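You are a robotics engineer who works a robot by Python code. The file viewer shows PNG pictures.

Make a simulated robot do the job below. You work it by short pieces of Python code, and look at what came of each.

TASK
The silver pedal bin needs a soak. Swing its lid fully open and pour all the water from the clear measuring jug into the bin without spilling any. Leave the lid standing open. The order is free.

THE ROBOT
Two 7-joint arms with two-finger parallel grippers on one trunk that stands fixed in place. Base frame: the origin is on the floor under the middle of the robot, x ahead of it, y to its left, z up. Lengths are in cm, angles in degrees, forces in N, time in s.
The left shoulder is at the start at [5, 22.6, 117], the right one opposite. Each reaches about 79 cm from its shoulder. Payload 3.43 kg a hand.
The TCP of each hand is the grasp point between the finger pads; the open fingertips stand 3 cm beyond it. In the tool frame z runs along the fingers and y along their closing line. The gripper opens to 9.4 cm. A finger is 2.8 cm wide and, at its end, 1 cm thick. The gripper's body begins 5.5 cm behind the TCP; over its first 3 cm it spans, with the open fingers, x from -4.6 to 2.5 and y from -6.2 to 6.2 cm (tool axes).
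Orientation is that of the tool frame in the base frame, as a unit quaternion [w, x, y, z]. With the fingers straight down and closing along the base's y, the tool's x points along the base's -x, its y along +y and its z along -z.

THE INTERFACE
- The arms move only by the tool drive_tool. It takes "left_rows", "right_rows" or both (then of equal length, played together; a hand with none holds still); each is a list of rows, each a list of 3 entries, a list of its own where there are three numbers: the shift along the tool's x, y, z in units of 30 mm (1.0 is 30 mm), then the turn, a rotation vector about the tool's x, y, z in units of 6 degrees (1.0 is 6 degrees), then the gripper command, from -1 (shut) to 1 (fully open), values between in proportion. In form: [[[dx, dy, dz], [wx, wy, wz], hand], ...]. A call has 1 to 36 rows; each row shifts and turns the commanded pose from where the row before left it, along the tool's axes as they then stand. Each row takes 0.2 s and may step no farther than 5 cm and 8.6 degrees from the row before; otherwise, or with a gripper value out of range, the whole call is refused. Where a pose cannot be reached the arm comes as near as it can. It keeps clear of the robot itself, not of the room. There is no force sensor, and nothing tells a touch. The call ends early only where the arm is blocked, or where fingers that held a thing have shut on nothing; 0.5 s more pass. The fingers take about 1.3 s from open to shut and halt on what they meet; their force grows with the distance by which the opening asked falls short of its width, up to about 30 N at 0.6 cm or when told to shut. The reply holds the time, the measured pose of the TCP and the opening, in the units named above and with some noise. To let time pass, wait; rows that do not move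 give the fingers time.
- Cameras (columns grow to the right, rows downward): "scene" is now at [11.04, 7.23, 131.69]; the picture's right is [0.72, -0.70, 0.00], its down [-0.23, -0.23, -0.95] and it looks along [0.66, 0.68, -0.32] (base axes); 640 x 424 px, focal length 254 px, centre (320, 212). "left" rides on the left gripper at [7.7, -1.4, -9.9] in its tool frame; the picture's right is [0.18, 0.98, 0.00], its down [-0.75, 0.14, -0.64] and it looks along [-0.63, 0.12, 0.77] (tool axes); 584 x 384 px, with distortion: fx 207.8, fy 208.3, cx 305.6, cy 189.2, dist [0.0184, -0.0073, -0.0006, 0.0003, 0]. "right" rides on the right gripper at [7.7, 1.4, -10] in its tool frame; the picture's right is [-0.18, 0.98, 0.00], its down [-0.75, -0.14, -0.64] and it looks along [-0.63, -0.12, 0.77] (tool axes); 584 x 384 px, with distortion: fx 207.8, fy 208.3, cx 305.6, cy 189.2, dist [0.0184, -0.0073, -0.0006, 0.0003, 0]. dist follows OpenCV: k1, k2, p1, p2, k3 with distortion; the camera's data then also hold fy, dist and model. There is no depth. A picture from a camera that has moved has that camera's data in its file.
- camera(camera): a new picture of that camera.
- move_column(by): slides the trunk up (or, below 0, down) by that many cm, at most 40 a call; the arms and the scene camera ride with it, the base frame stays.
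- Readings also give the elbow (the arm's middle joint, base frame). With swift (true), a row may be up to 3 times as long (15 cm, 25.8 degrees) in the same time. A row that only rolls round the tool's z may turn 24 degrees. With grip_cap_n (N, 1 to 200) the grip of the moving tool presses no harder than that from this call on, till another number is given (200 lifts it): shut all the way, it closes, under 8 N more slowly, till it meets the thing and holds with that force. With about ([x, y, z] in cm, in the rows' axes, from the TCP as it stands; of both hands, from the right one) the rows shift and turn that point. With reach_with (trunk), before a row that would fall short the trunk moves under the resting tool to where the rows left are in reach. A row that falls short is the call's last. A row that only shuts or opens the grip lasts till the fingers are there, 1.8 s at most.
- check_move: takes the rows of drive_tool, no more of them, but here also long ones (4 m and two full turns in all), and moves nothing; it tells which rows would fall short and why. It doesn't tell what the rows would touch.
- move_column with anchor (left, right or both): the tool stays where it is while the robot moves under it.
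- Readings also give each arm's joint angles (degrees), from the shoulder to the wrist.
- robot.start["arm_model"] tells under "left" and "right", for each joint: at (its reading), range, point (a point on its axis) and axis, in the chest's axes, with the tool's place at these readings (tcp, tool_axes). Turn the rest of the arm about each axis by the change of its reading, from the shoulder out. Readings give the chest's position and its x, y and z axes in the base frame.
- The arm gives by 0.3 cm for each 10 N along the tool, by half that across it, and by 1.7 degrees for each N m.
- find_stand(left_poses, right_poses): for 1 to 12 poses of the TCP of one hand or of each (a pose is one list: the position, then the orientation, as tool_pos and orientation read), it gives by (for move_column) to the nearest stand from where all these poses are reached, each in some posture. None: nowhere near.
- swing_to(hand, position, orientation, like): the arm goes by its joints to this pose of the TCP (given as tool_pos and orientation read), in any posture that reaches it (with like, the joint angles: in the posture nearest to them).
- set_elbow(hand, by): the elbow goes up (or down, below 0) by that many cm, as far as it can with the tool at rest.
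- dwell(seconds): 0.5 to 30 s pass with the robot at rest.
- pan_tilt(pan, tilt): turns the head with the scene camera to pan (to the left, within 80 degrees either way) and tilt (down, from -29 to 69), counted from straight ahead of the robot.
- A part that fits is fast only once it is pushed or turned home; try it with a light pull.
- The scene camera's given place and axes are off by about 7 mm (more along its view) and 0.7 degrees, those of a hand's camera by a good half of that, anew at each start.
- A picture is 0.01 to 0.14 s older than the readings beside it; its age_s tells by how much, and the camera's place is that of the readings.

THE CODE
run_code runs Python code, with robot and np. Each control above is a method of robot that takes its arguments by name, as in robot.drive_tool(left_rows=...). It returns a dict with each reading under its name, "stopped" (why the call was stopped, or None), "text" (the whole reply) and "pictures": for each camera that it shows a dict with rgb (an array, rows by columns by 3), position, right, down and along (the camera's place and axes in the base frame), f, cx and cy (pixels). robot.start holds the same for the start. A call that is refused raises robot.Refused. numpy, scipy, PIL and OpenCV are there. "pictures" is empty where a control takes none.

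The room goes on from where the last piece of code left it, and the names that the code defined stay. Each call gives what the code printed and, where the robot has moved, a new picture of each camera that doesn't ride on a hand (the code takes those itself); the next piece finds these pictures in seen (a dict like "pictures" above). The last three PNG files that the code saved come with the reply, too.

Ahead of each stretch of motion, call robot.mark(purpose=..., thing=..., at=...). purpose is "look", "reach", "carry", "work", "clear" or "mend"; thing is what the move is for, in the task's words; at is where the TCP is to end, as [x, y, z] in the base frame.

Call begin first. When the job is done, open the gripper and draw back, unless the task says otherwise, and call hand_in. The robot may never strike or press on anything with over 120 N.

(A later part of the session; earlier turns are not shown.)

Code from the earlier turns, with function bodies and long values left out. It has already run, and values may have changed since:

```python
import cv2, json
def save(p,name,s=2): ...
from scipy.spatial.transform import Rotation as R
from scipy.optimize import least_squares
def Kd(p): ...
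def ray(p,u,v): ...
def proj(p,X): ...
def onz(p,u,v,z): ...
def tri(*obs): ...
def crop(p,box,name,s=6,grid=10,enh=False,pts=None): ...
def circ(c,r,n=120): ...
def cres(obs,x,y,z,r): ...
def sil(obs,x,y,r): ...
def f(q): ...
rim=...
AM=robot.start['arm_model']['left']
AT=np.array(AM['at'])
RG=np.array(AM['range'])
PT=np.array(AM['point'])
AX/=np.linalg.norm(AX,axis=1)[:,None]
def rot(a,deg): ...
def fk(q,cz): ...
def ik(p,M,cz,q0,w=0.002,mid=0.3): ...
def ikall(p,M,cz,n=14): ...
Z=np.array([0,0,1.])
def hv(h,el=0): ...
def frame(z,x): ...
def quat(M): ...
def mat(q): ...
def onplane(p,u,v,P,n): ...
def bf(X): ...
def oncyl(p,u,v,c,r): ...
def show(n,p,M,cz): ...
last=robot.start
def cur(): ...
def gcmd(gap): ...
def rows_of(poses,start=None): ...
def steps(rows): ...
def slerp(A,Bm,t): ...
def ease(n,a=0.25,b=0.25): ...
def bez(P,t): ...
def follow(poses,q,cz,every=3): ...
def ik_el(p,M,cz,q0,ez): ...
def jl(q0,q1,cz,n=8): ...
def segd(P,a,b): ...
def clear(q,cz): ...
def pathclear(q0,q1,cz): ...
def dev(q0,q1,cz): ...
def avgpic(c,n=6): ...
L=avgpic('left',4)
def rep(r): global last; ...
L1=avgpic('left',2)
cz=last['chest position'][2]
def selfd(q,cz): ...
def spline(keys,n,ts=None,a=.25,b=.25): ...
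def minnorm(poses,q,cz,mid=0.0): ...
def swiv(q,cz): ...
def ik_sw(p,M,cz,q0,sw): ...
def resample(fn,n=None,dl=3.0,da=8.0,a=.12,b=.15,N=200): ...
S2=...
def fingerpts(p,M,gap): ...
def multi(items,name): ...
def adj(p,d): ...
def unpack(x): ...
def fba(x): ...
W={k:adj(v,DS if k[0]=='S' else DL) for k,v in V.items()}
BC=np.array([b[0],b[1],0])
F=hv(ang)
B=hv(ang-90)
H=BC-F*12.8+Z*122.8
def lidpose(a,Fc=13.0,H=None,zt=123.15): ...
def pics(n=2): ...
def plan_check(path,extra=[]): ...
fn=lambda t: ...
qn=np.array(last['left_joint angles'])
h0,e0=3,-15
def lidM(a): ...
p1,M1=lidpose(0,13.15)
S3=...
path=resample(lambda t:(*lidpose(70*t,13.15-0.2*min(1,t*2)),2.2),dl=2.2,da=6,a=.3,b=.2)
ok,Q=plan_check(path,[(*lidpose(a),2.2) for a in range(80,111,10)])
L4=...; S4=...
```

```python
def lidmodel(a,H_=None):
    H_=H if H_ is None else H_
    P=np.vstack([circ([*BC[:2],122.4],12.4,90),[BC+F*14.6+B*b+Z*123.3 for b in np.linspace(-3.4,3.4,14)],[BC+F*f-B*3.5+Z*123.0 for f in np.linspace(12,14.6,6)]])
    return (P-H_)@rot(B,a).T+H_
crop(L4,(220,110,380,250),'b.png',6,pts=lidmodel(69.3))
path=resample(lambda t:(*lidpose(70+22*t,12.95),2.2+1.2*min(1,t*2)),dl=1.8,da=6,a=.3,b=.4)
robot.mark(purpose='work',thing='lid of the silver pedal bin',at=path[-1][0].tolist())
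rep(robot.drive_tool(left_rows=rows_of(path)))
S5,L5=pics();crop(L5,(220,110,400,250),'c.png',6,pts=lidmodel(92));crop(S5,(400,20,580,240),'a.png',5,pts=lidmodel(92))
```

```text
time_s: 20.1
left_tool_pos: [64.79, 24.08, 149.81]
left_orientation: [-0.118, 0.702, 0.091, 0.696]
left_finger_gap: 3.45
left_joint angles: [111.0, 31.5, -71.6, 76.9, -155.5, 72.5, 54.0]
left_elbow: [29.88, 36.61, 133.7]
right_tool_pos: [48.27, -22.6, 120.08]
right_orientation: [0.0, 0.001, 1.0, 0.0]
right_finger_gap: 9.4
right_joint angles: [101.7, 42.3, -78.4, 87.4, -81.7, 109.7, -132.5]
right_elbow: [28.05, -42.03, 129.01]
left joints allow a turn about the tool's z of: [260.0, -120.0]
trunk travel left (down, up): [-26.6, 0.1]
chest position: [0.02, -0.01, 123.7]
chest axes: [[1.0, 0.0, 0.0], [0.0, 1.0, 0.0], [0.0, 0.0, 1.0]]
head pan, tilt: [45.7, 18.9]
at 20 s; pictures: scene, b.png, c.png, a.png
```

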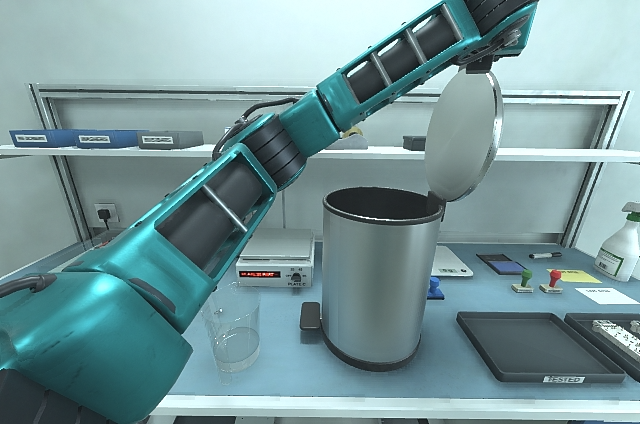

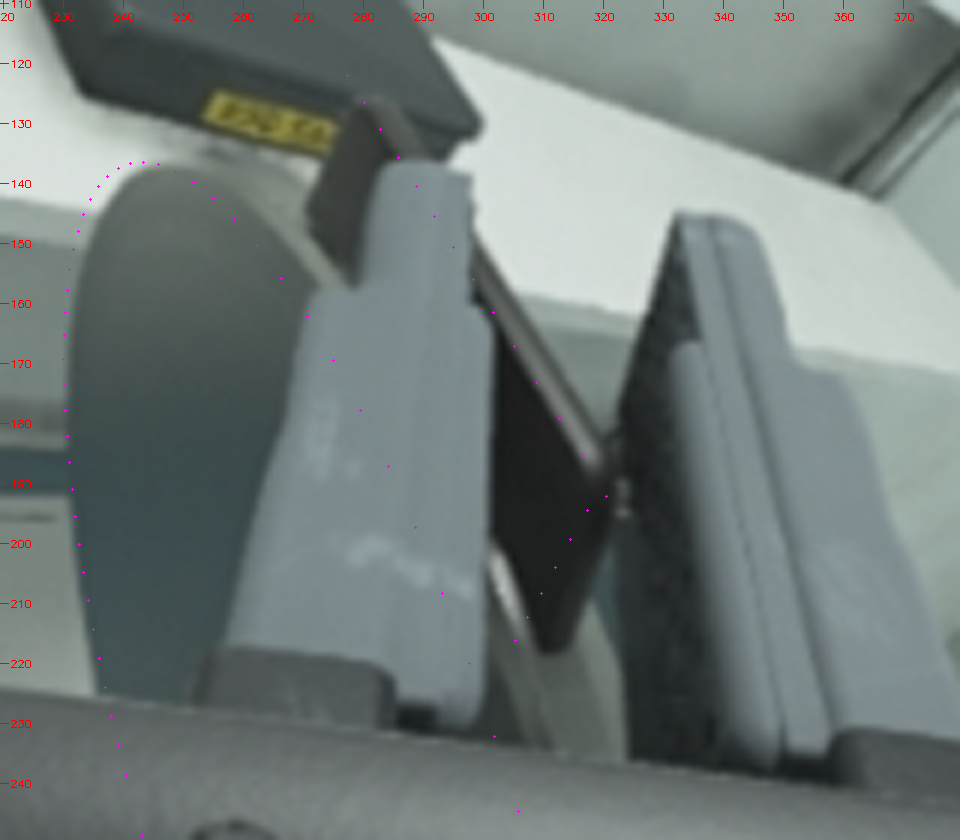

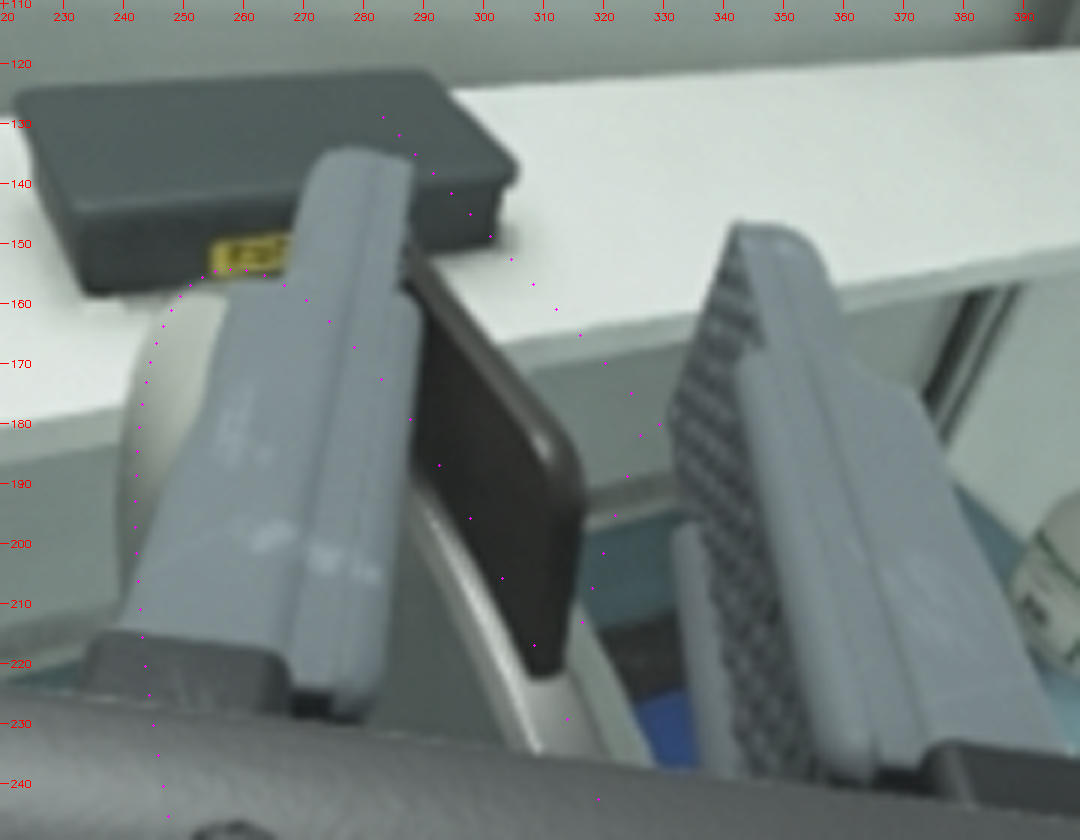

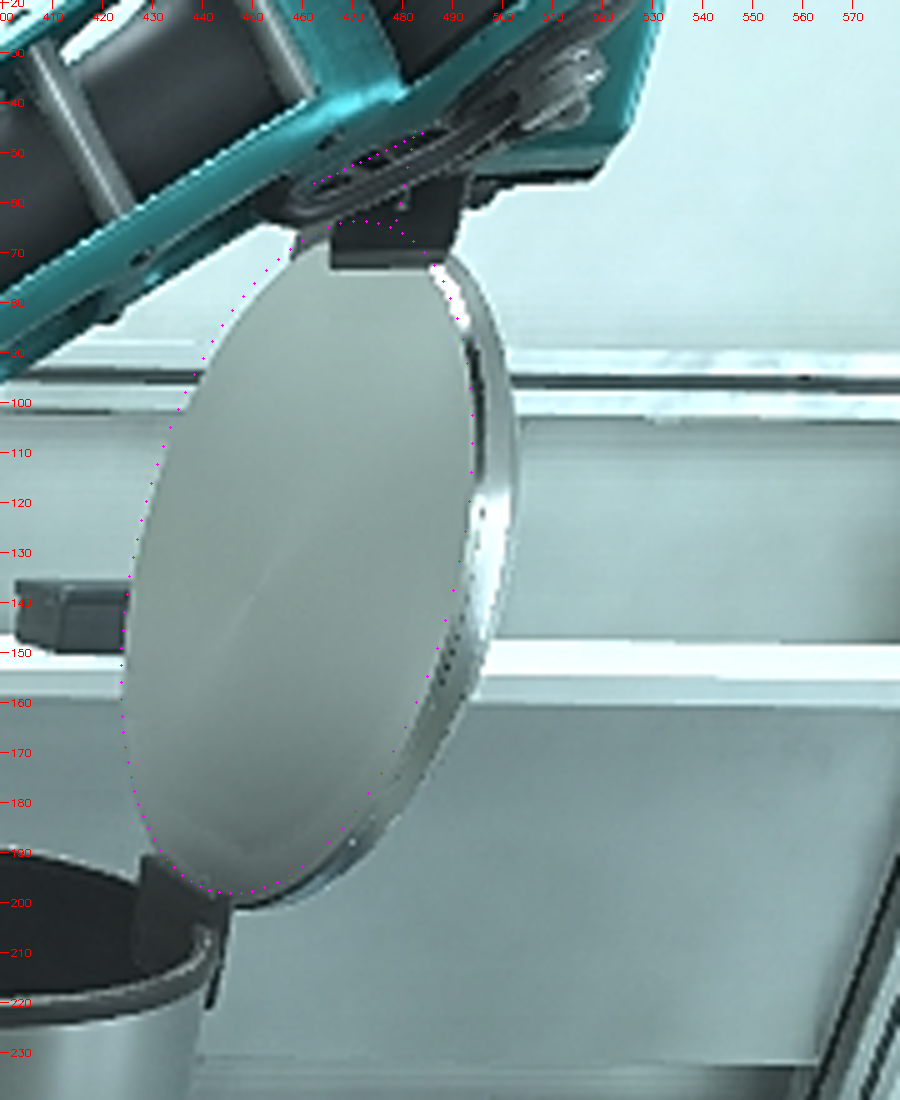

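```python
def shift(a,b,box):
    x0,y0,x1,y1=box;A=cv2.cvtColor(a['rgb'],cv2.COLOR_RGB2GRAY).astype(np.float32);Bm=cv2.cvtColor(b['rgb'],cv2.COLOR_RGB2GRAY).astype(np.float32)
    w=np.array([[1,0,x0],[0,1,y0]],np.float32);c,w=cv2.findTransformECC(A[y0:y1,x0:x1],Bm,w,cv2.MOTION_TRANSLATION,(3,60,1e-5),None,3);return w[:,2]-[x0,y0]
def binshift(s): return shift(S4,s,(316,192,360,230))-shift(S4,s,(470,245,580,300))
print(binshift(S5))
if abs(binshift(S5)[0])<0.35:
    path=resample(lambda t:(*lidpose(92+7*t,12.95-0.15*t),3.4),4,a=.3,b=.4)
    robot.mark(purpose='work',thing='lid of the silver pedal bin',at=path[-1][0].tolist())
    rep(robot.drive_tool(left_rows=rows_of(path)))
    S6,L6=pics();print(binshift(S6));crop(L6,(220,110,400,250),'c.png',6,pts=lidmodel(97.5));crop(S6,(400,20,580,240),'a.png',4,pts=lidmodel(97.5))
```

```text
[-0.08 -0.16]
time_s: 21.2
left_tool_pos: [66.56, 21.98, 149.64]
left_orientation: [-0.168, 0.704, 0.047, 0.688]
left_finger_gap: 3.53
left_joint angles: [114.2, 26.9, -78.8, 70.9, -154.5, 70.0, 50.9]
left_elbow: [30.45, 34.94, 135.84]
right_tool_pos: [48.26, -22.54, 120.24]
right_orientation: [0.0, 0.0, 1.0, 0.0]
right_finger_gap: 9.4
right_joint angles: [101.7, 42.3, -78.4, 87.5, -81.7, 109.7, -132.5]
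right_elbow: [28.05, -42.03, 129.01]
left joints allow a turn about the tool's z of: [250.0, -130.0]
trunk travel left (down, up): [-26.6, 0.1]
chest position: [0.02, 0.13, 123.8]
chest axes: [[1.0, 0.0, 0.0008], [0.0, 1.0, -0.0008], [-0.0008, 0.0008, 1.0]]
head pan, tilt: [45.7, 18.9]
[2.05 2.23]
at 21 s; pictures: scene, c.png, a.png
```

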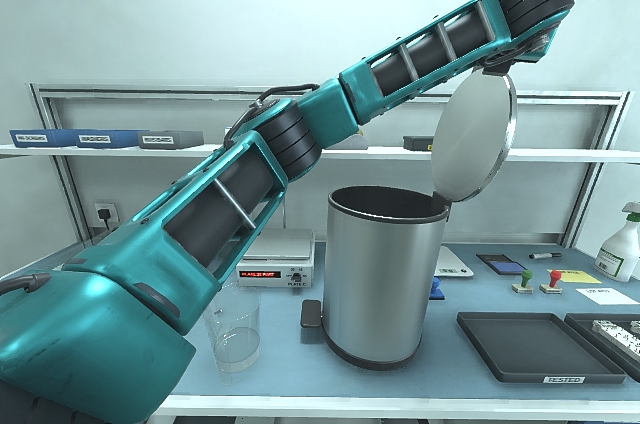

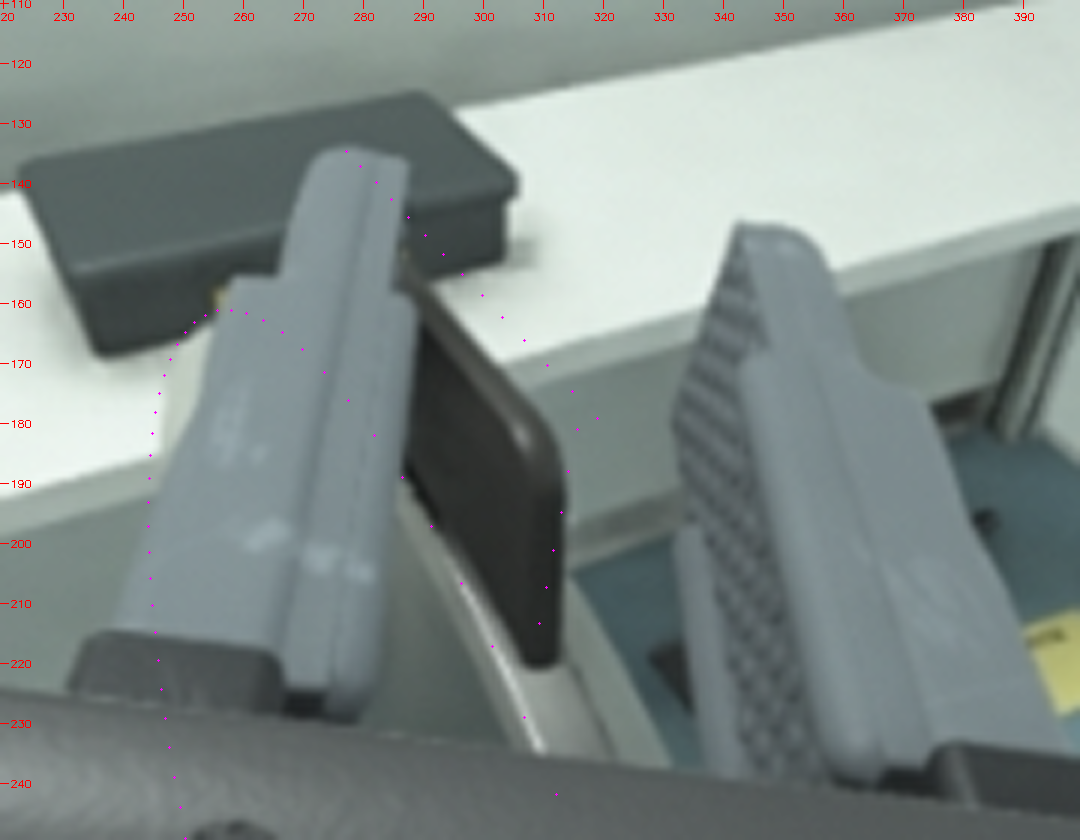

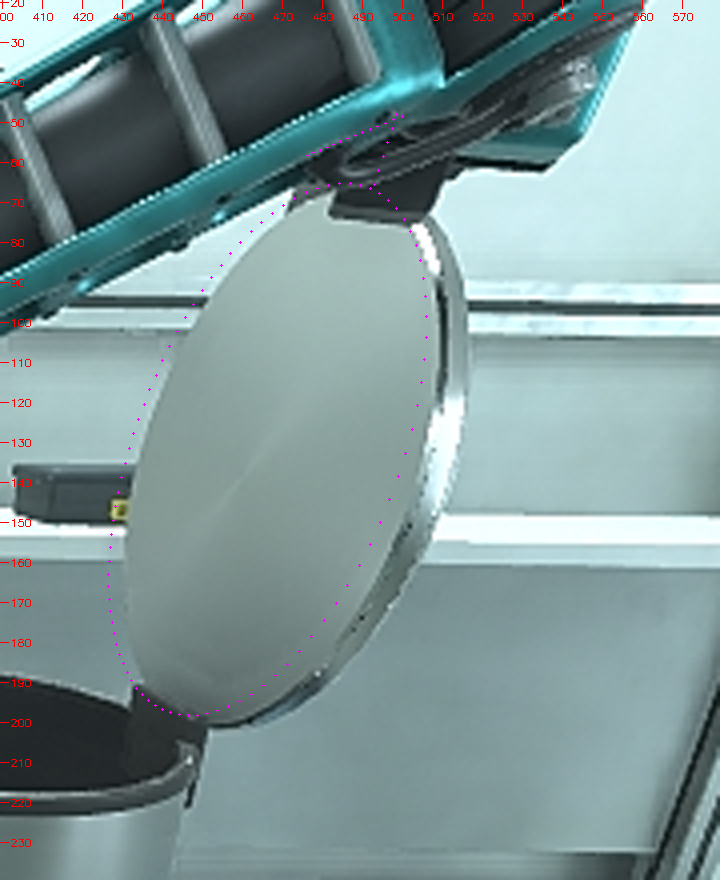

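```python
p,M=cur();Mn=lidM(93)
path=[(p+F*2.0*t+Z*0.3*t,slerp(M,Mn,t),3.5+3.5*t) for t in ease(9,.2,.4)]
robot.mark(purpose='clear',thing='lid of the silver pedal bin',at=path[-1][0].tolist())
rep(robot.drive_tool(left_rows=rows_of(path)))
S7,L7=pics();print(binshift(S7),shift(S5,S7,(470,90,515,190))-shift(S5,S7,(470,245,580,300)));crop(L7,(200,110,420,250),'c.png',5,pts=lidmodel(92));
multi([(S5,(410,50,520,230),5),(S7,(410,50,520,230),5)],'a.png')
e1=(np.array([95,135,145]),np.array([145,190,205]))
multi([(S2,(195,275,265,390),9,dict(enh=e1)),(S3,(195,275,265,390),9,dict(enh=True))],'b.png')
```

```text
time_s: 23.4
left_tool_pos: [65.32, 23.08, 149.83]
left_orientation: [-0.123, 0.703, 0.08, 0.696]
left_finger_gap: 6.97
left_joint angles: [113.3, 30.3, -76.1, 75.2, -153.8, 70.8, 55.2]
left_elbow: [29.8, 35.89, 134.84]
right_tool_pos: [48.32, -22.66, 120.32]
right_orientation: [0.0, 0.0, 1.0, 0.0]
right_finger_gap: 9.4
right_joint angles: [101.7, 42.3, -78.4, 87.5, -81.7, 109.7, -132.5]
right_elbow: [28.05, -42.03, 129.01]
left joints allow a turn about the tool's z of: [260.0, -120.0]
trunk travel left (down, up): [-26.6, 0.1]
chest position: [0.06, -0.01, 123.78]
chest axes: [[1.0, 0.0, 0.0], [0.0, 1.0, -0.0001], [0.0, 0.0001, 1.0]]
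head pan, tilt: [45.7, 18.9]
[1.2  0.91] [8.35 0.05]
at 23 s; pictures: scene, c.png, a.png, b.png
```

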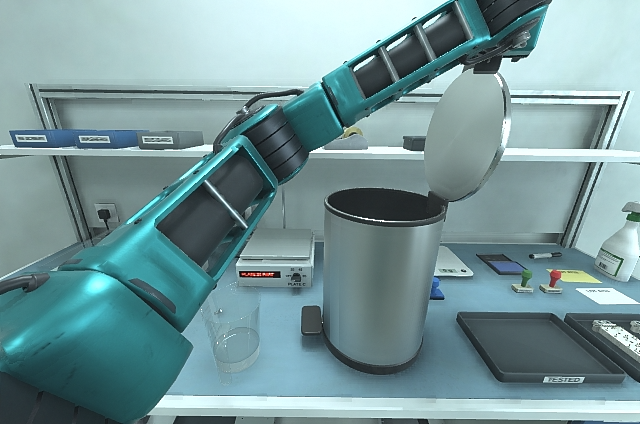

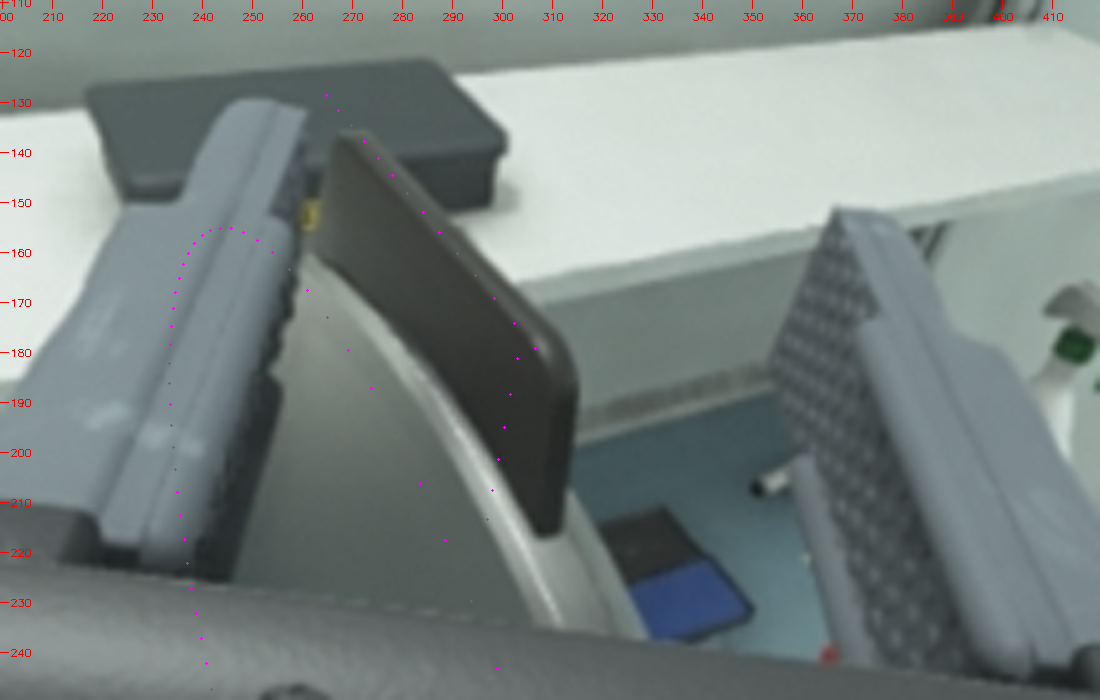

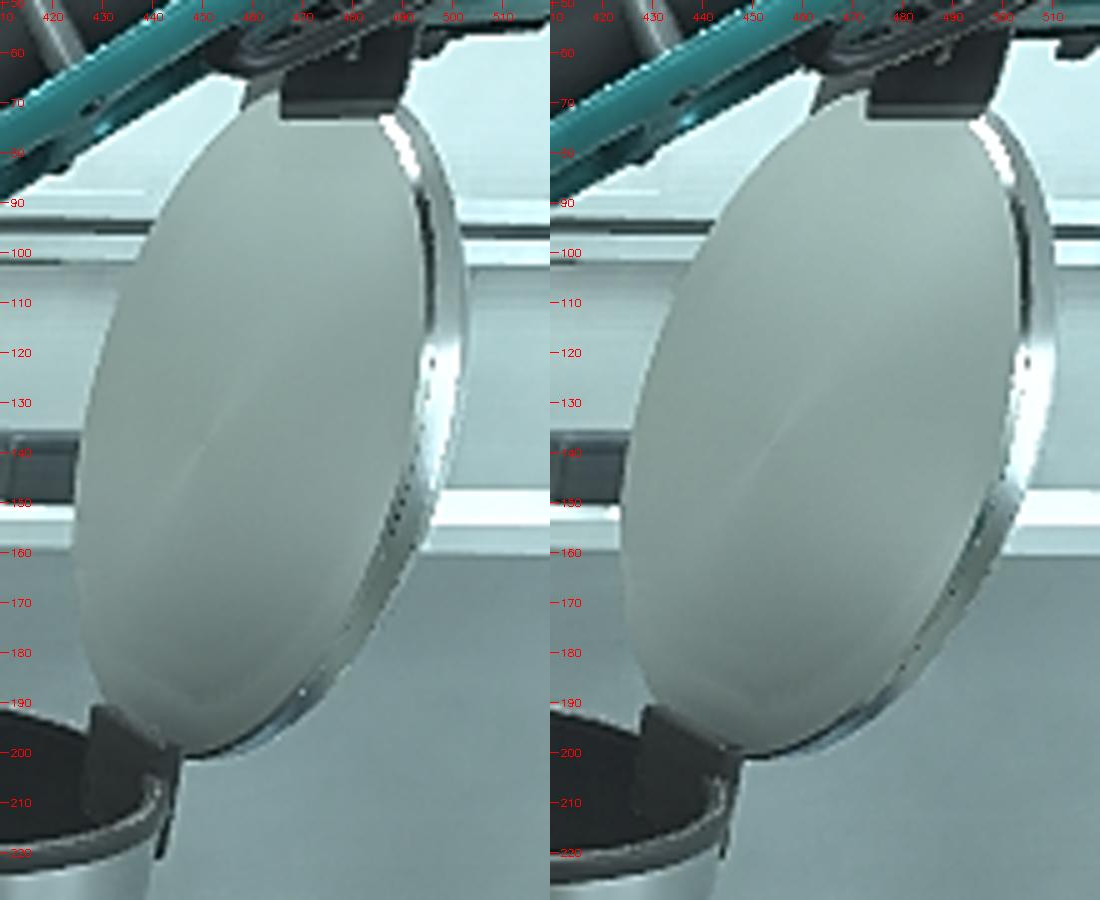

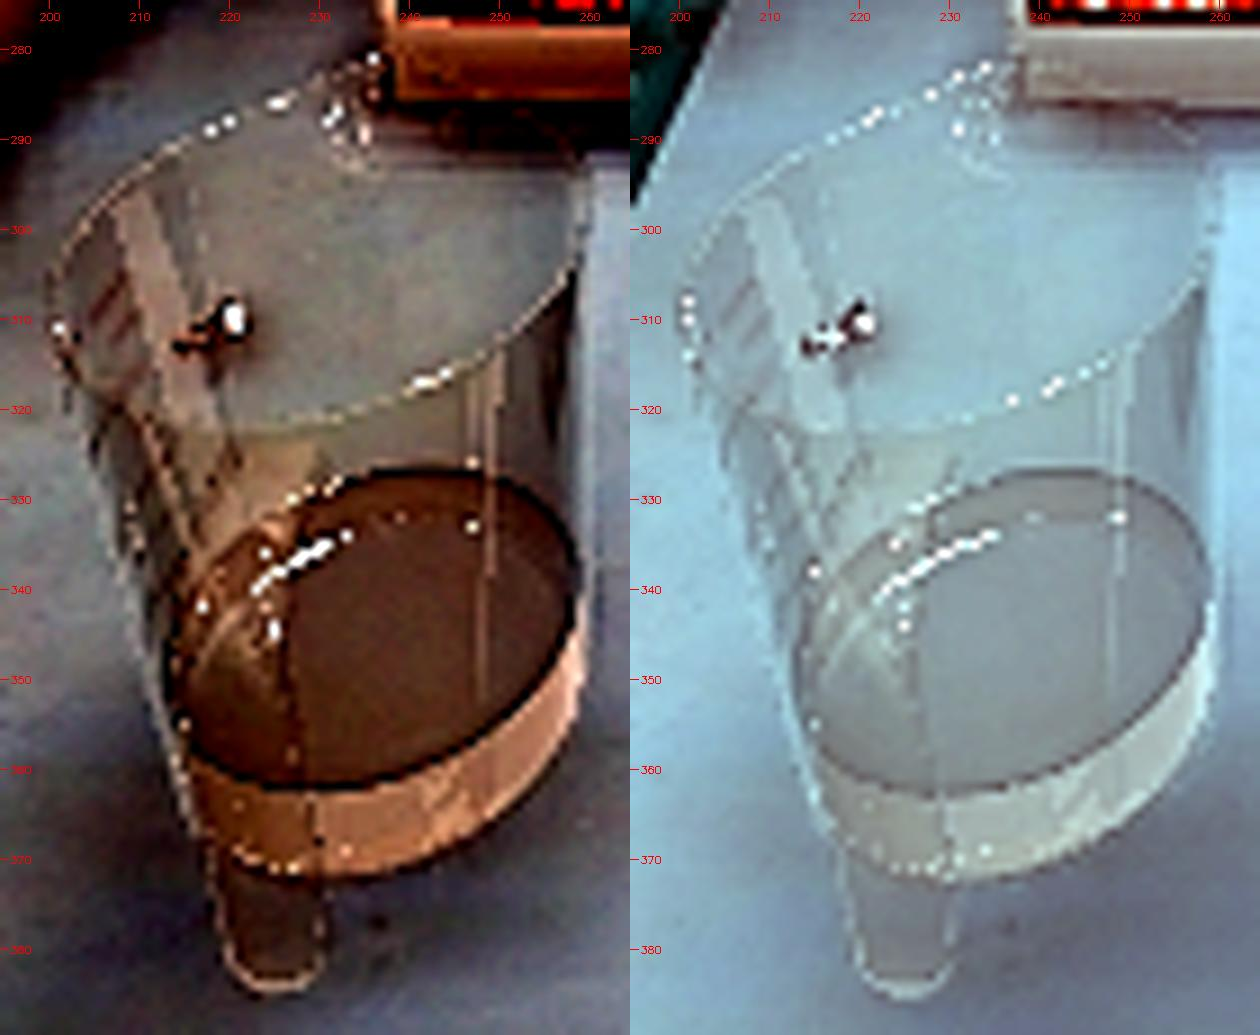

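```python
s2,s0,l0,l1=W['S2'],W['S'],W['L'],W['L1']
rim=[(s2,u,v) for u,v in [(200.3,307),(203,299.5),(212,292),(220,288),(252,286.7),(258.5,292),(259.5,301),(253,310.5),(242,317),(230,321),(218,322.5),(207,319.7),(201.3,312)]]+[(s0,u,v) for p,u,v in rim[:6]]+[(l0,u,v) for p,u,v in rim[6:]]+[(l1,u,v) for u,v in [(291.5,155),(296,165.5),(306,172),(339.7,153),(336,140),(326,131),(316,128.5)]]
s=least_squares(lambda q:cres(rim,*q),[29,52,101,5]); print('rim',s.x,np.abs(s.fun).max());JR=s.x
wat=[(s2,u,v) for u,v in [(213,352),(218,360),(228,362.3),(242,359),(253,351.5),(258.7,340),(254,329.7),(243,326.5),(232,328.5)]]
s=least_squares(lambda q:cres(wat,*JR[:2],*q),[90,4]); print('water',s.x,np.abs(s.fun).max())
base=[(s2,u,v) for u,v in [(220,370),(230,372.5),(242,369.5),(253,362),(259.5,351)]]
s=least_squares(lambda q:cres(base,*JR[:2],*q),[88,4]); print('base',s.x,np.abs(s.fun).max())
tip,e=tri((s2,238,280.5),(l0,336,190.5),(l1,332.5,173.3));print('spout',tip,e,np.degrees(np.arctan2(*(tip[:2]-JR[:2])[::-1])),np.linalg.norm(tip[:2]-JR[:2]))
hb,e=tri((s2,225.3,384),(s0,221,356.8),(l0,290.3,113.7),(l1,291.8,103.2));print('hb',hb,e,np.degrees(np.arctan2(*(JR[:2]-hb[:2])[::-1])),np.linalg.norm(hb[:2]-JR[:2]))
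multi([(L,(272,105,315,162),15,dict(enh=(np.array([140,180,185]),np.array([200,228,235])),grid=5)),(L1,(275,95,315,150),15,dict(enh=(np.array([140,180,185]),np.array([200,228,235])),grid=5))],'a.png')
crop(S7,(290,175,460,385),'b.png',5)
```

```text
rim [ 29.3   52.17 102.11   5.87] 0.3262076925114483
water [90.61  4.92] 0.16955268324626793
base [87.91  5.  ] 0.13536754784184257
spout [ 33.87  57.69 102.36] [0.11, 0.12, 0.17] 50.339034565856224 7.167566478954013
hb [23.21 45.09 90.3 ] [0.06, 0.09, 0.08, 0.13] 49.30474379409142 9.337698968794486
at 23 s; pictures: a.png, b.png
```

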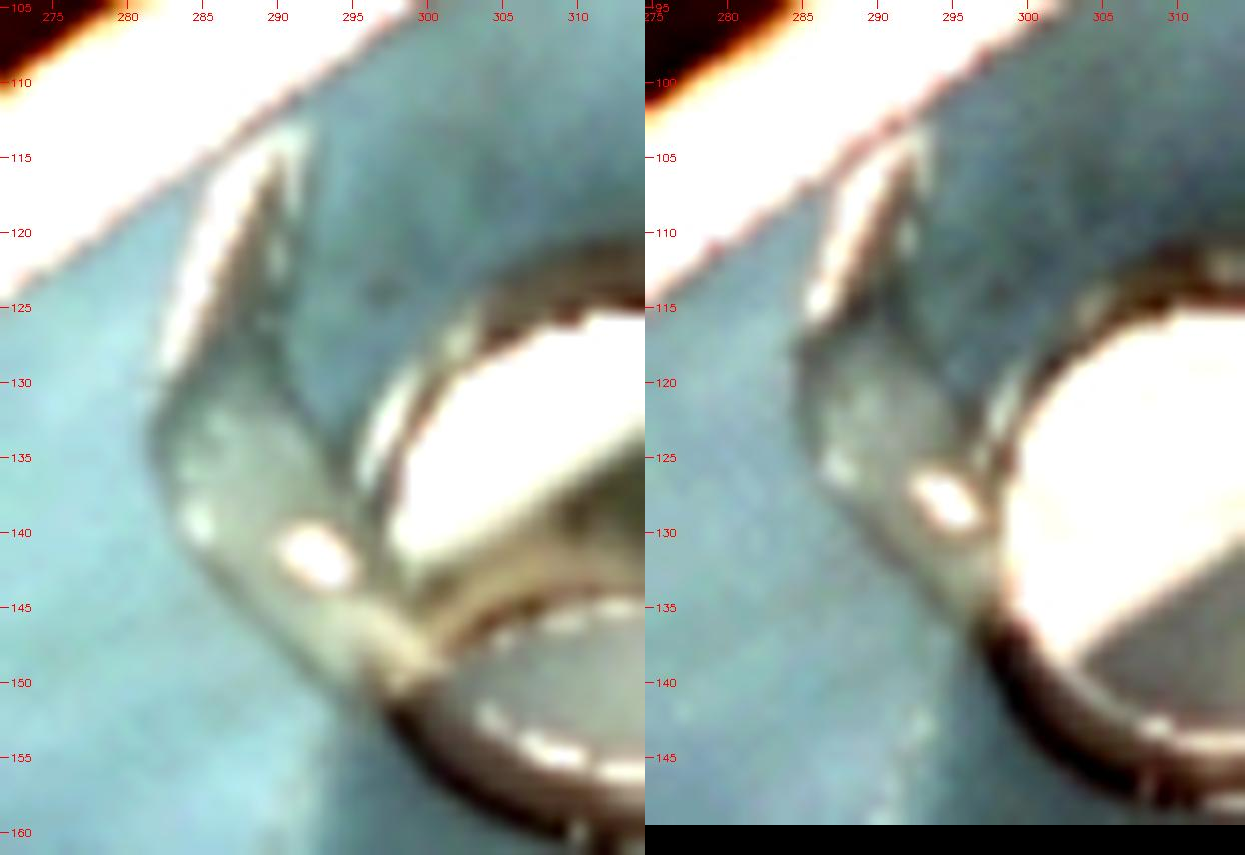

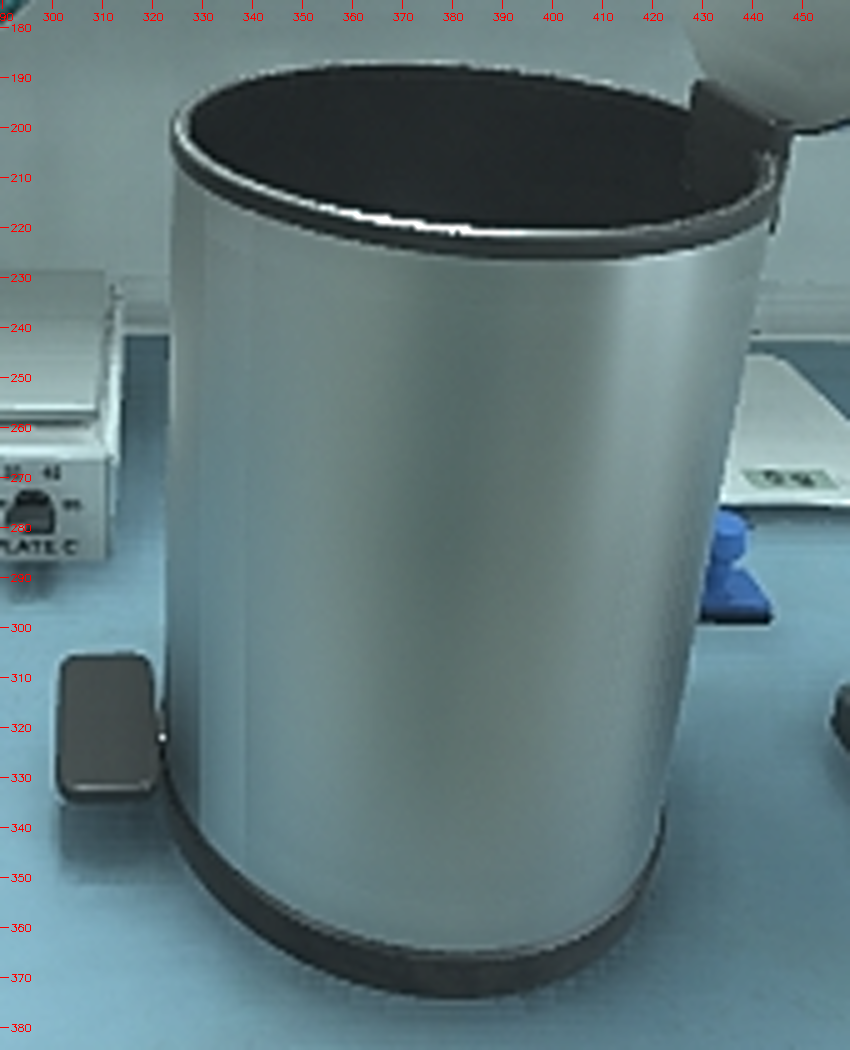

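```python
inner=[(S7,u,v) for u,v in [(327.5,201),(340,211),(360,216.7),(390,220.2),(420,219),(437,214),(335,192.5),(360,187.7),(390,188.5),(415,193)]]
s=least_squares(lambda q:cres(inner,q[0],q[1],122.4,q[2]),[57,35,12]);print('opening',s.x,np.abs(s.fun).max())
ft=[(S7,u,v) for u,v in [(325,346),(340,362),(360,371),(383,374.2),(405,369),(419,355)]]
s_=least_squares(lambda q:cres(ft,q[0],q[1],87.56,12.45),[57,35]);print('foot',s_.x)
BC2=np.array([*s_.x,0]);pc=onz(S7,310.6,318.5,91.8)-BC2;ang2=np.degrees(np.arctan2(pc[1],pc[0]));print(ang2);F2=hv(ang2);B2=hv(ang2-90);H2=BC2-F2*12.6+Z*122.7
LIDP=(np.vstack([circ([*BC2[:2],122.4],r,30) for r in(12.5,8,4)]+[[BC2+F2*14.6+B2*b+Z*123.2 for b in(-3.5,-1.7,0,1.7,3.5)]])-H2)@rot(B2,92).T+H2
BINP=np.vstack([circ([*BC2[:2],z],12.5,60) for z in (90,95,100,105,110,115,119,122.4)]+[LIDP])
JC=np.array([*JR[:2],87.6]);sp=hv(49.6);tn=hv(49.6-90)
def jf(X): X=np.array(X)-JC;return np.array([X@sp,X@tn,X[2]+87.6])
for n,o in [('corner',[(l0,285.5,132),(l1,288,118.5)]),('mid top',[(l0,291,141.5),(l1,293,127.5)]),('root',[(l0,299,149)])]:
    print(n,[jf(onplane(p_,u,v,JC,tn)) for p_,u,v in o])
print('width',jf(onplane(s2,218.3,372,JC-sp*9.3,sp)),jf(onplane(s2,230.7,372,JC-sp*9.3,sp)),jf(onplane(s2,222,324,JC-sp*5.8,sp)),jf(onplane(s2,220,346,JC-sp*9.5,sp)))
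qn=np.array(last['left_joint angles']);p,M=cur()
for psi in [15,30]:
    MG=frame(hv(49.6-90,-psi),Z);G=JC-sp*9.3+Z*(96-87.6);pg=G-MG[:,2]*9
    def fn(t):
        return bez([p,p-M[:,2]*20+Z*1,[33,38,146],pg+Z*22-sp*2,pg],t),slerp(M,MG,np.clip((t-.1)/.85,0,1)),7-4.2*t
    path=resample(fn,dl=4.5,da=7,a=.25,b=.3);Q=minnorm(path+[(G,MG,3)],qn,cz);print(psi,steps(rows_of(path)))
    for q in Q[::3]: print('  ',q.round(0),fk(q,cz)[2][3].round(0),np.round(clear(q,cz),1))
    print(Q[-1].round(0),robot.check_move(left_rows=rows_of(path+[(G,MG,3)]))['text'])
```

```text
opening [56.89 35.   11.58] 0.12764096104682565
foot [56.96 35.2 ]
138.63599476160556
corner [array([ -9.63,   0.  , 100.64]), array([ -9.71,   0.  , 100.83])]
mid top [array([ -7.93,  -0.  , 101.9 ]), array([ -7.96,  -0.  , 102.32])]
root [array([ -5.57,   0.  , 101.44])]
width [-9.3  -0.95 93.41] [-9.3   1.31 93.22] [ -5.8   -0.32 101.43] [-9.5   0.19 99.91]
15 (np.float64(4.41), np.float64(3.97), 27)
   [ 113.   31.  -76.   76. -154.   71.   55.] [ 30.  36. 135.] [27.6 -1.8 27.2]
   [ 115.   35.  -75.   89. -152.   80.   57.] [ 28.  38. 135.] [27.3  1.2 25. ]
   [ 116.   51.  -68.  113. -139.   86.   56.] [ 23.  45. 134.] [25.4  7.3 17.8]
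   [ 116.   81.  -60.  132. -114.   73.   48.] [ 11.  52. 128.] [22.8 17.5 17.5]
   [123. 117. -69. 139. -81.  55.  14.] [ -6.  50. 118.] [26.3 15.7 23.9]
   [136. 142. -83. 132. -57.  69. -27.] [-11.  43. 108.] [20.6 17.4 28.7]
   [  80.  147.  -99.  116.   -4.   62. -104.] [-19.  41. 128.] [10.7 22.4 30.1]
   [  87.  139. -117.  100.  -10.   71. -116.] [-17.  44. 124.] [ 1.  25.1 32. ]
   [  94.  134. -128.   92.  -12.   73. -122.] [-15.  46. 121.] [ 0.9 25.6 33.1]
   [ 102.  129. -138.  100.  -12.   57. -123.] [-12.  47. 119.] [-1.7 17.1 34. ]
[ 102.  129. -138.  100.  -12.   57. -123.] left hand would fall short: row 18, 19, 20, 21, 22, 23, 24, 25, 26, 27, 28 (row 18: joint 1, 2 at its end (1 is at the shoulder); short by 3.5 cm and 2.0 degrees; another posture of the arm reaches the last pose; with reach_with the robot looks for a place from which the rows are in reach)
30 (np.float64(4.31), np.float64(4.22), 27)
   [ 113.   31.  -76.   76. -154.   71.   55.] [ 30.  36. 135.] [27.6 -1.8 27.2]
   [ 115.   35.  -75.   88. -152.   80.   57.] [ 28.  38. 135.] [27.3  1.1 25.1]
   [ 117.   50.  -68.  111. -137.   87.   54.] [ 23.  45. 134.] [25.8  7.  18. ]
   [ 117.   76.  -59.  128. -111.   80.   44.] [ 13.  52. 129.] [23.2 17.  17.4]
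   [121. 109. -62. 134. -81.  67.  17.] [ -2.  52. 120.] [25.6 16.  23.3]
   [131. 133. -76. 131. -60.  75. -19.] [-10.  46. 112.] [23.1 17.2 28.6]
   [137. 147. -88. 120. -59.  92. -46.] [-12.  41. 106.] [12.3 22.1 32.2]
   [ 102.  146. -104.  109.  -41.   74.  -85.] [-18.  41. 119.] [ 2.3 24.5 31.4]
   [ 106.  144. -113.  103.  -44.   74.  -92.] [-17.  42. 117.] [ 0.3 24.9 31.9]
   [ 113.  139. -129.  108.  -50.   58.  -90.] [-15.  44. 114.] [-1.7 17.3 33. ]
[ 113.  139. -129.  108.  -50.   58.  -90.] left hand would fall short: row 20, 21, 22, 23, 24, 25, 26, 27, 28 (row 20: joint 2, 6 at its end (1 is at the shoulder); short by 3.1 cm and 2.0 degrees; another posture of the arm reaches the last pose; with reach_with the robot looks for a place from which the rows are in reach)
at 23 s; pictures: scene
```

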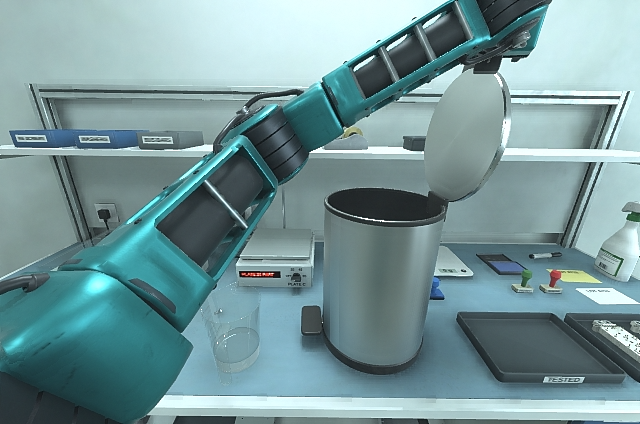

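```python
def jac(q,cz):
    M=np.eye(3);t=np.array([0,0,cz],float);A=[];P=[]
    for i in range(7):
        P.append(M@PT[i]+t);A.append(M@AX[i]);Ri=rot(AX[i],q[i]-AT[i]);t=t+M@(PT[i]-Ri@PT[i]);M=M@Ri
    p=M@np.array(AM['tcp'])+t;A=np.array(A);return p,M@np.array(AM['tool_axes']).T,np.vstack([np.cross(A,p-np.array(P)).T,20*A.T])
def fast(poses,q,cz):
    q=np.array(q,float);out=[]
    for p,M,g in poses:
        for k in (.5,1,1):
            a,N,J=jac(q,cz);e=np.r_[p-a,20*R.from_matrix(M@N.T).as_rotvec()];q=q+k*np.degrees(J.T@np.linalg.solve(J@J.T+.05*np.eye(6),e))
        out.append(q.copy())
    return np.array(out)
def margin(Q): return np.minimum(Q-RG[:,0],RG[:,1]-Q).min(0)
psi=15;MG=frame(hv(49.6-90,-psi),Z);HG=JC-sp*9.45+tn*0.15+Z*(96.3-87.6);G=HG-MG[:,2]*1.3;pg=G-MG[:,2]*7.5-sp*0.3
pr=p-M[:,2]*6.5+Z*0.5
def mk(c1,c2,t0,t1):
    def fn(t):
        s=np.clip((t-t0)/(t1-t0),0,1);s=s*s*(3-2*s)
        return bez([p,p-M[:,2]*16+Z*1,c1,c2,pg],t),slerp(M,MG,s),7-4.3*np.clip((t-.2)/.6,0,1)
    return fn
rng=np.random.default_rng(1);res=[]
import time;T=time.time()
while time.time()-T<25:
    c1=rng.uniform([25,5,105],[60,50,155]);c2=pg+rng.uniform([-5,-20,0],[15,5,30]);t0=rng.uniform(.05,.5);t1=rng.uniform(t0+.3,1)
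    f_=mk(c1,c2,t0,t1);P=[f_(t) for t in np.linspace(0,1,21)[1:]];Q=fast(P,qn,cz);m=margin(Q)
    if m.min()<4: continue
    C=np.array([clear(q,cz) for q in Q]);Ln=sum(np.linalg.norm(a[0]-b[0]) for a,b in zip(P,P[1:]))
    if C[:-3,0].min()>5 and C[3:,1].min()>4 and C[:,2].min()>10: res.append((Ln,c1.round(0),c2.round(0),round(t0,2),round(t1,2),m.round(0),Q[:,1].max().round(),Q[-1].round(0),C[:-3,0].min().round(1),C[3:,1].min().round(1)))
res.sort(key=lambda r:r[0]);print(len(res),pg)
for r in res[:14]: print(round(r[0]),*r[1:])
```

```text
0 [16.62 50.16 98.58]
at 23 s; pictures: none, as the robot has not moved
```

```python
print(swiv(qn,cz))
for psi_ in [15,35]:
  M_=frame(hv(-40.4,-psi_),Z)
  for nm,P_ in [('pre',HG-M_[:,2]*8.5),('grasp',HG-M_[:,2]*1.3)]:
    for sw in [20,40,60,80,100,120]:
        q,e=ik_sw(P_,M_,cz,np.array([-36,22,53,91,-49,87,-96.]),sw);print(psi_,nm,sw,q.round(0),round(e,2),fk(q,cz)[2][3].round(0))
for c1,c2,t0,t1 in [([45,25,115],pg+[5,-5,15],.3,.9),([50,50,140],pg+[5,0,25],.1,.5),([35,10,110],pg+[5,-20,5],.4,1)]:
    f_=mk(c1,c2,t0,t1);P=[f_(t) for t in np.linspace(0,1,21)[1:]];Q=fast(P,qn,cz);print(margin(Q).round(0));print(np.c_[Q,[swiv(q,cz) for q in Q]][1::3].round(0))
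```

```text
81.48636678908247
15 pre 20 [-21.  19.  80.  92. -75. 115. -80.] 0.76 [-5. 34. 97.]
15 pre 40 [-30.  21.  74.  92. -67. 107. -83.] 0.0 [ -9.  35. 100.]
15 pre 60 [-45.  26.  66.  92. -55.  94. -91.] 0.0 [-13.  37. 104.]
15 pre 80 [ -59.   33.   58.   92.  -41.   83. -100.] 0.0 [-16.  40. 110.]
15 pre 100 [ -66.   37.   55.   91.  -32.   79. -107.] 0.99 [-16.  42. 113.]
15 pre 120 [ -66.   38.   53.   89.  -30.   80. -109.] 2.91 [-15.  43. 113.]
15 grasp 20 [-14.  12.  74. 100. -83. 112. -78.] 0.0 [-2. 31. 95.]
15 grasp 40 [-29.  17.  64. 100. -71.  97. -82.] 0.0 [-8. 33. 98.]
15 grasp 60 [-43.  25.  56. 100. -58.  83. -89.] 0.0 [-12.  37. 103.]
15 grasp 80 [-56.  34.  49. 100. -43.  71. -99.] 0.0 [-15.  41. 109.]
15 grasp 100 [ -66.   41.   46.   99.  -30.   64. -109.] 0.57 [-14.  44. 114.]
15 grasp 120 [ -66.   43.   44.   97.  -27.   65. -112.] 2.47 [-14.  44. 114.]
35 pre 20 [-23.  22.  79. 107. -85. 115. -70.] 0.9 [-6. 36. 99.]
35 pre 40 [-33.  24.  76. 107. -79. 106. -71.] 0.0 [ -9.  37. 101.]
35 pre 60 [-50.  29.  71. 107. -68.  91. -76.] 0.0 [-14.  39. 107.]
35 pre 80 [-66.  34.  69. 107. -57.  78. -83.] 0.16 [-17.  41. 113.]
35 pre 100 [-66.  34.  68. 106. -56.  77. -83.] 2.14 [-17.  41. 113.]
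35 pre 120 [-66.  35.  67. 106. -55.  77. -84.] 4.12 [-17.  41. 113.]
35 grasp 20 [-14.  14.  72. 111. -97. 115. -72.] 0.0 [-2. 32. 96.]
35 grasp 40 [-30.  20.  65. 111. -86.  98. -71.] 0.0 [-8. 35. 99.]
35 grasp 60 [-46.  28.  59. 111. -75.  82. -74.] 0.0 [-13.  38. 105.]
35 grasp 80 [-62.  36.  56. 111. -62.  66. -80.] 0.0 [-15.  42. 112.]
35 grasp 100 [-66.  39.  56. 110. -58.  62. -83.] 1.5 [-15.  43. 114.]
35 grasp 120 [-66.  40.  55. 109. -57.  62. -84.] 3.47 [-15.  43. 114.]
[ 56.  10.  17. -10. -23.  21.  93.]
[[ 113.   36.  -75.   92. -153.   81.   60.   83.]
 [ 109.   48.  -76.  118. -155.   92.   69.   86.]
 [ 100.   68.  -79.  143. -160.   89.   77.   86.]
 [  88.  113.  -89.  154. -172.   37.   79.   91.]
 [  83.  137. -103.  136. -181.  -25.   73.  103.]
 [  82.  135. -114.  112. -186.  -59.   64.  113.]
 [  91.  131. -130.   92. -187.  -72.   53.  119.]]
[55.  2. 23. 37. 11. 35. 67.]
[[ 114.   37.  -75.   90. -152.   80.   57.   82.]
 [ 112.   59.  -67.  107. -129.   67.   44.   71.]
 [ 104.   83.  -61.  102.  -69.   54.   -8.   61.]
 [  98.  103.  -67.  102.  -38.   60.  -41.   68.]
 [ 102.  124.  -85.  107.  -28.   65.  -64.   76.]
 [ 106.  139. -103.  105.  -28.   74.  -85.   82.]
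 [ 115.  145. -124.   92.  -35.   80. -105.   88.]]
[  56.   18.    3.  -22. -165.   -8.  -30.]
[[ 113.   36.  -75.   93. -154.   83.   60.   84.]
 [ 109.   42.  -77.  122. -157.  101.   73.   89.]
 [  99.   45.  -87.  147. -168.  119.   87.   93.]
 [  86.   59. -118.  165. -205.  115.   94.   95.]
 [  76.  125. -138.  155. -266.   35.  127.  126.]
 [  48.  124. -119.  126. -320.   53.  189.  152.]
 [  45.  113. -121.   92. -329.   78.  202.  162.]]
at 23 s; pictures: none, as the robot has not moved
```

```python
from scipy.optimize import minimize
def ev(x,full=False):
    f_=mk(x[:3],pg+x[3:6],x[6]/50,x[7]/50);P=[f_(t) for t in np.linspace(0,1,17)[1:]]+[(G,MG,3)];Q=fast(P,qn,cz);m=margin(Q)
    C=np.array([clear(q,cz) for q in Q[2:-1]]);Ln=sum(np.linalg.norm(a[0]-b[0]) for a,b in zip(P,P[1:]))
    if full: return Ln,m,Q[-2:],C
    return Ln+3*np.maximum(0,9-m).sum()+5*np.maximum(0,5-C[:-2,0]).sum()+5*np.maximum(0,6-C[1:,1]).sum()+10*max(0,5-x[6])+10*max(0,x[7]-50)
s=minimize(ev,[48,45,140,3,0,22,5,30],method='Nelder-Mead',options=dict(maxfev=400,initial_simplex=np.array([48,45,140,3,0,22,5,30])+np.vstack([np.zeros(8),np.eye(8)*5])));xb=s.x;print(xb,s.fun);print(*ev(xb,True),sep='\n')
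f_=mk(xb[:3],pg+xb[3:6],xb[6]/50,xb[7]/50);tojug=resample(f_,dl=4.5,da=7,a=.25,b=.3);print(steps(rows_of(tojug)))
LIP=JC+sp*7.15+Z*14.7;lt=MG.T@(LIP-G)
def jugpose(lip,h,th):
    N=rot(hv(h+90),th)@rot(Z,h-49.6)@MG;return np.array(lip)-N@lt,N
h=52;Lp=BC2-hv(h)*5+F2*1.5+Z*129
carry=[(*jugpose(bez([LIP,LIP+Z*25,Lp-hv(h)*10+F2*12+Z*3,Lp],t),49.6+(h-49.6)*t,50*max(0,(t-.5)*2)),0) for t in np.linspace(0,1,13)[1:]]+[(*jugpose(Lp-Z*(a-55)/18,h,a),0) for a in range(60,116,10)]
Q=fast(tojug+[(G,MG,3)]+carry,qn,cz);print(margin(Q));print(Q[len(tojug)::2].round(0))
print(robot.check_move(left_rows=rows_of(tojug[1::2]+[tojug[-1],(G,MG,3)]+carry))['text'])
```

```text
[ 45.72  54.95 125.72  20.78  -0.59  31.81   8.89   9.64] 84.83885447820339
84.83885447820339
[56.1   9.04 11.79 41.91 11.07 34.01 55.94]
[[ 102.71  137.96 -127.9    91.76  -20.71   74.66 -116.06]
 [ 107.91  134.73 -135.21   99.58  -22.27   61.48 -114.68]]
[[22.94  4.21 31.27]
 [21.32  8.12 34.35]
 [20.33 11.83 35.18]
 [20.53 12.21 35.78]
 [22.04 10.17 36.11]
 [23.84  8.09 36.12]
 [23.67  6.   35.93]
 [20.61  6.02 35.64]
 [17.72  8.01 35.28]
 [14.36 11.   34.84]
 [ 9.89 14.02 34.29]
 [ 5.47 17.27 33.66]
 [ 1.15 20.95 33.07]
 [ 0.22 25.37 32.72]]
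(np.float64(4.49), np.float64(8.27), 36)
[52.52  3.84 11.52 -1.94 10.29 33.   54.21]
[[ 106.  133. -135.  100.  -20.   61. -117.]
 [  92.  139. -113.  116.  -18.   58. -103.]
 [  86.  143.  -97.  130.  -15.   51.  -90.]
 [  81.  142.  -83.  143.  -13.   39.  -78.]
 [  66.  134.  -51.  146.   -1.   28.  -49.]
 [  40.  126.  -18.  137.    8.   21.  -28.]
 [  11.  123.    7.  120.   16.   23.  -20.]
 [   6.  124.    8.  108.   25.   33.   -8.]
 [  -3.  125.   10.   96.   33.   43.    3.]
 [ -13.  125.   12.   83.   41.   51.   15.]]
Traceback (most recent call last):
  File "code35", line 16, in <module>
    print(robot.check_move(left_rows=rows_of(tojug[1::2]+[tojug[-1],(G,MG,3)]+carry))['text'])
          ~~~~~~~~~~~~~~~~^^^^^^^^^^^^^^^^^^^^^^^^^^^^^^^^^^^^^^^^^^^^^^^^^^^^^^^^^^^
Refused: the rows must be a list of 1 to 36 entries
at 23 s; pictures: none, as the robot has not moved
```

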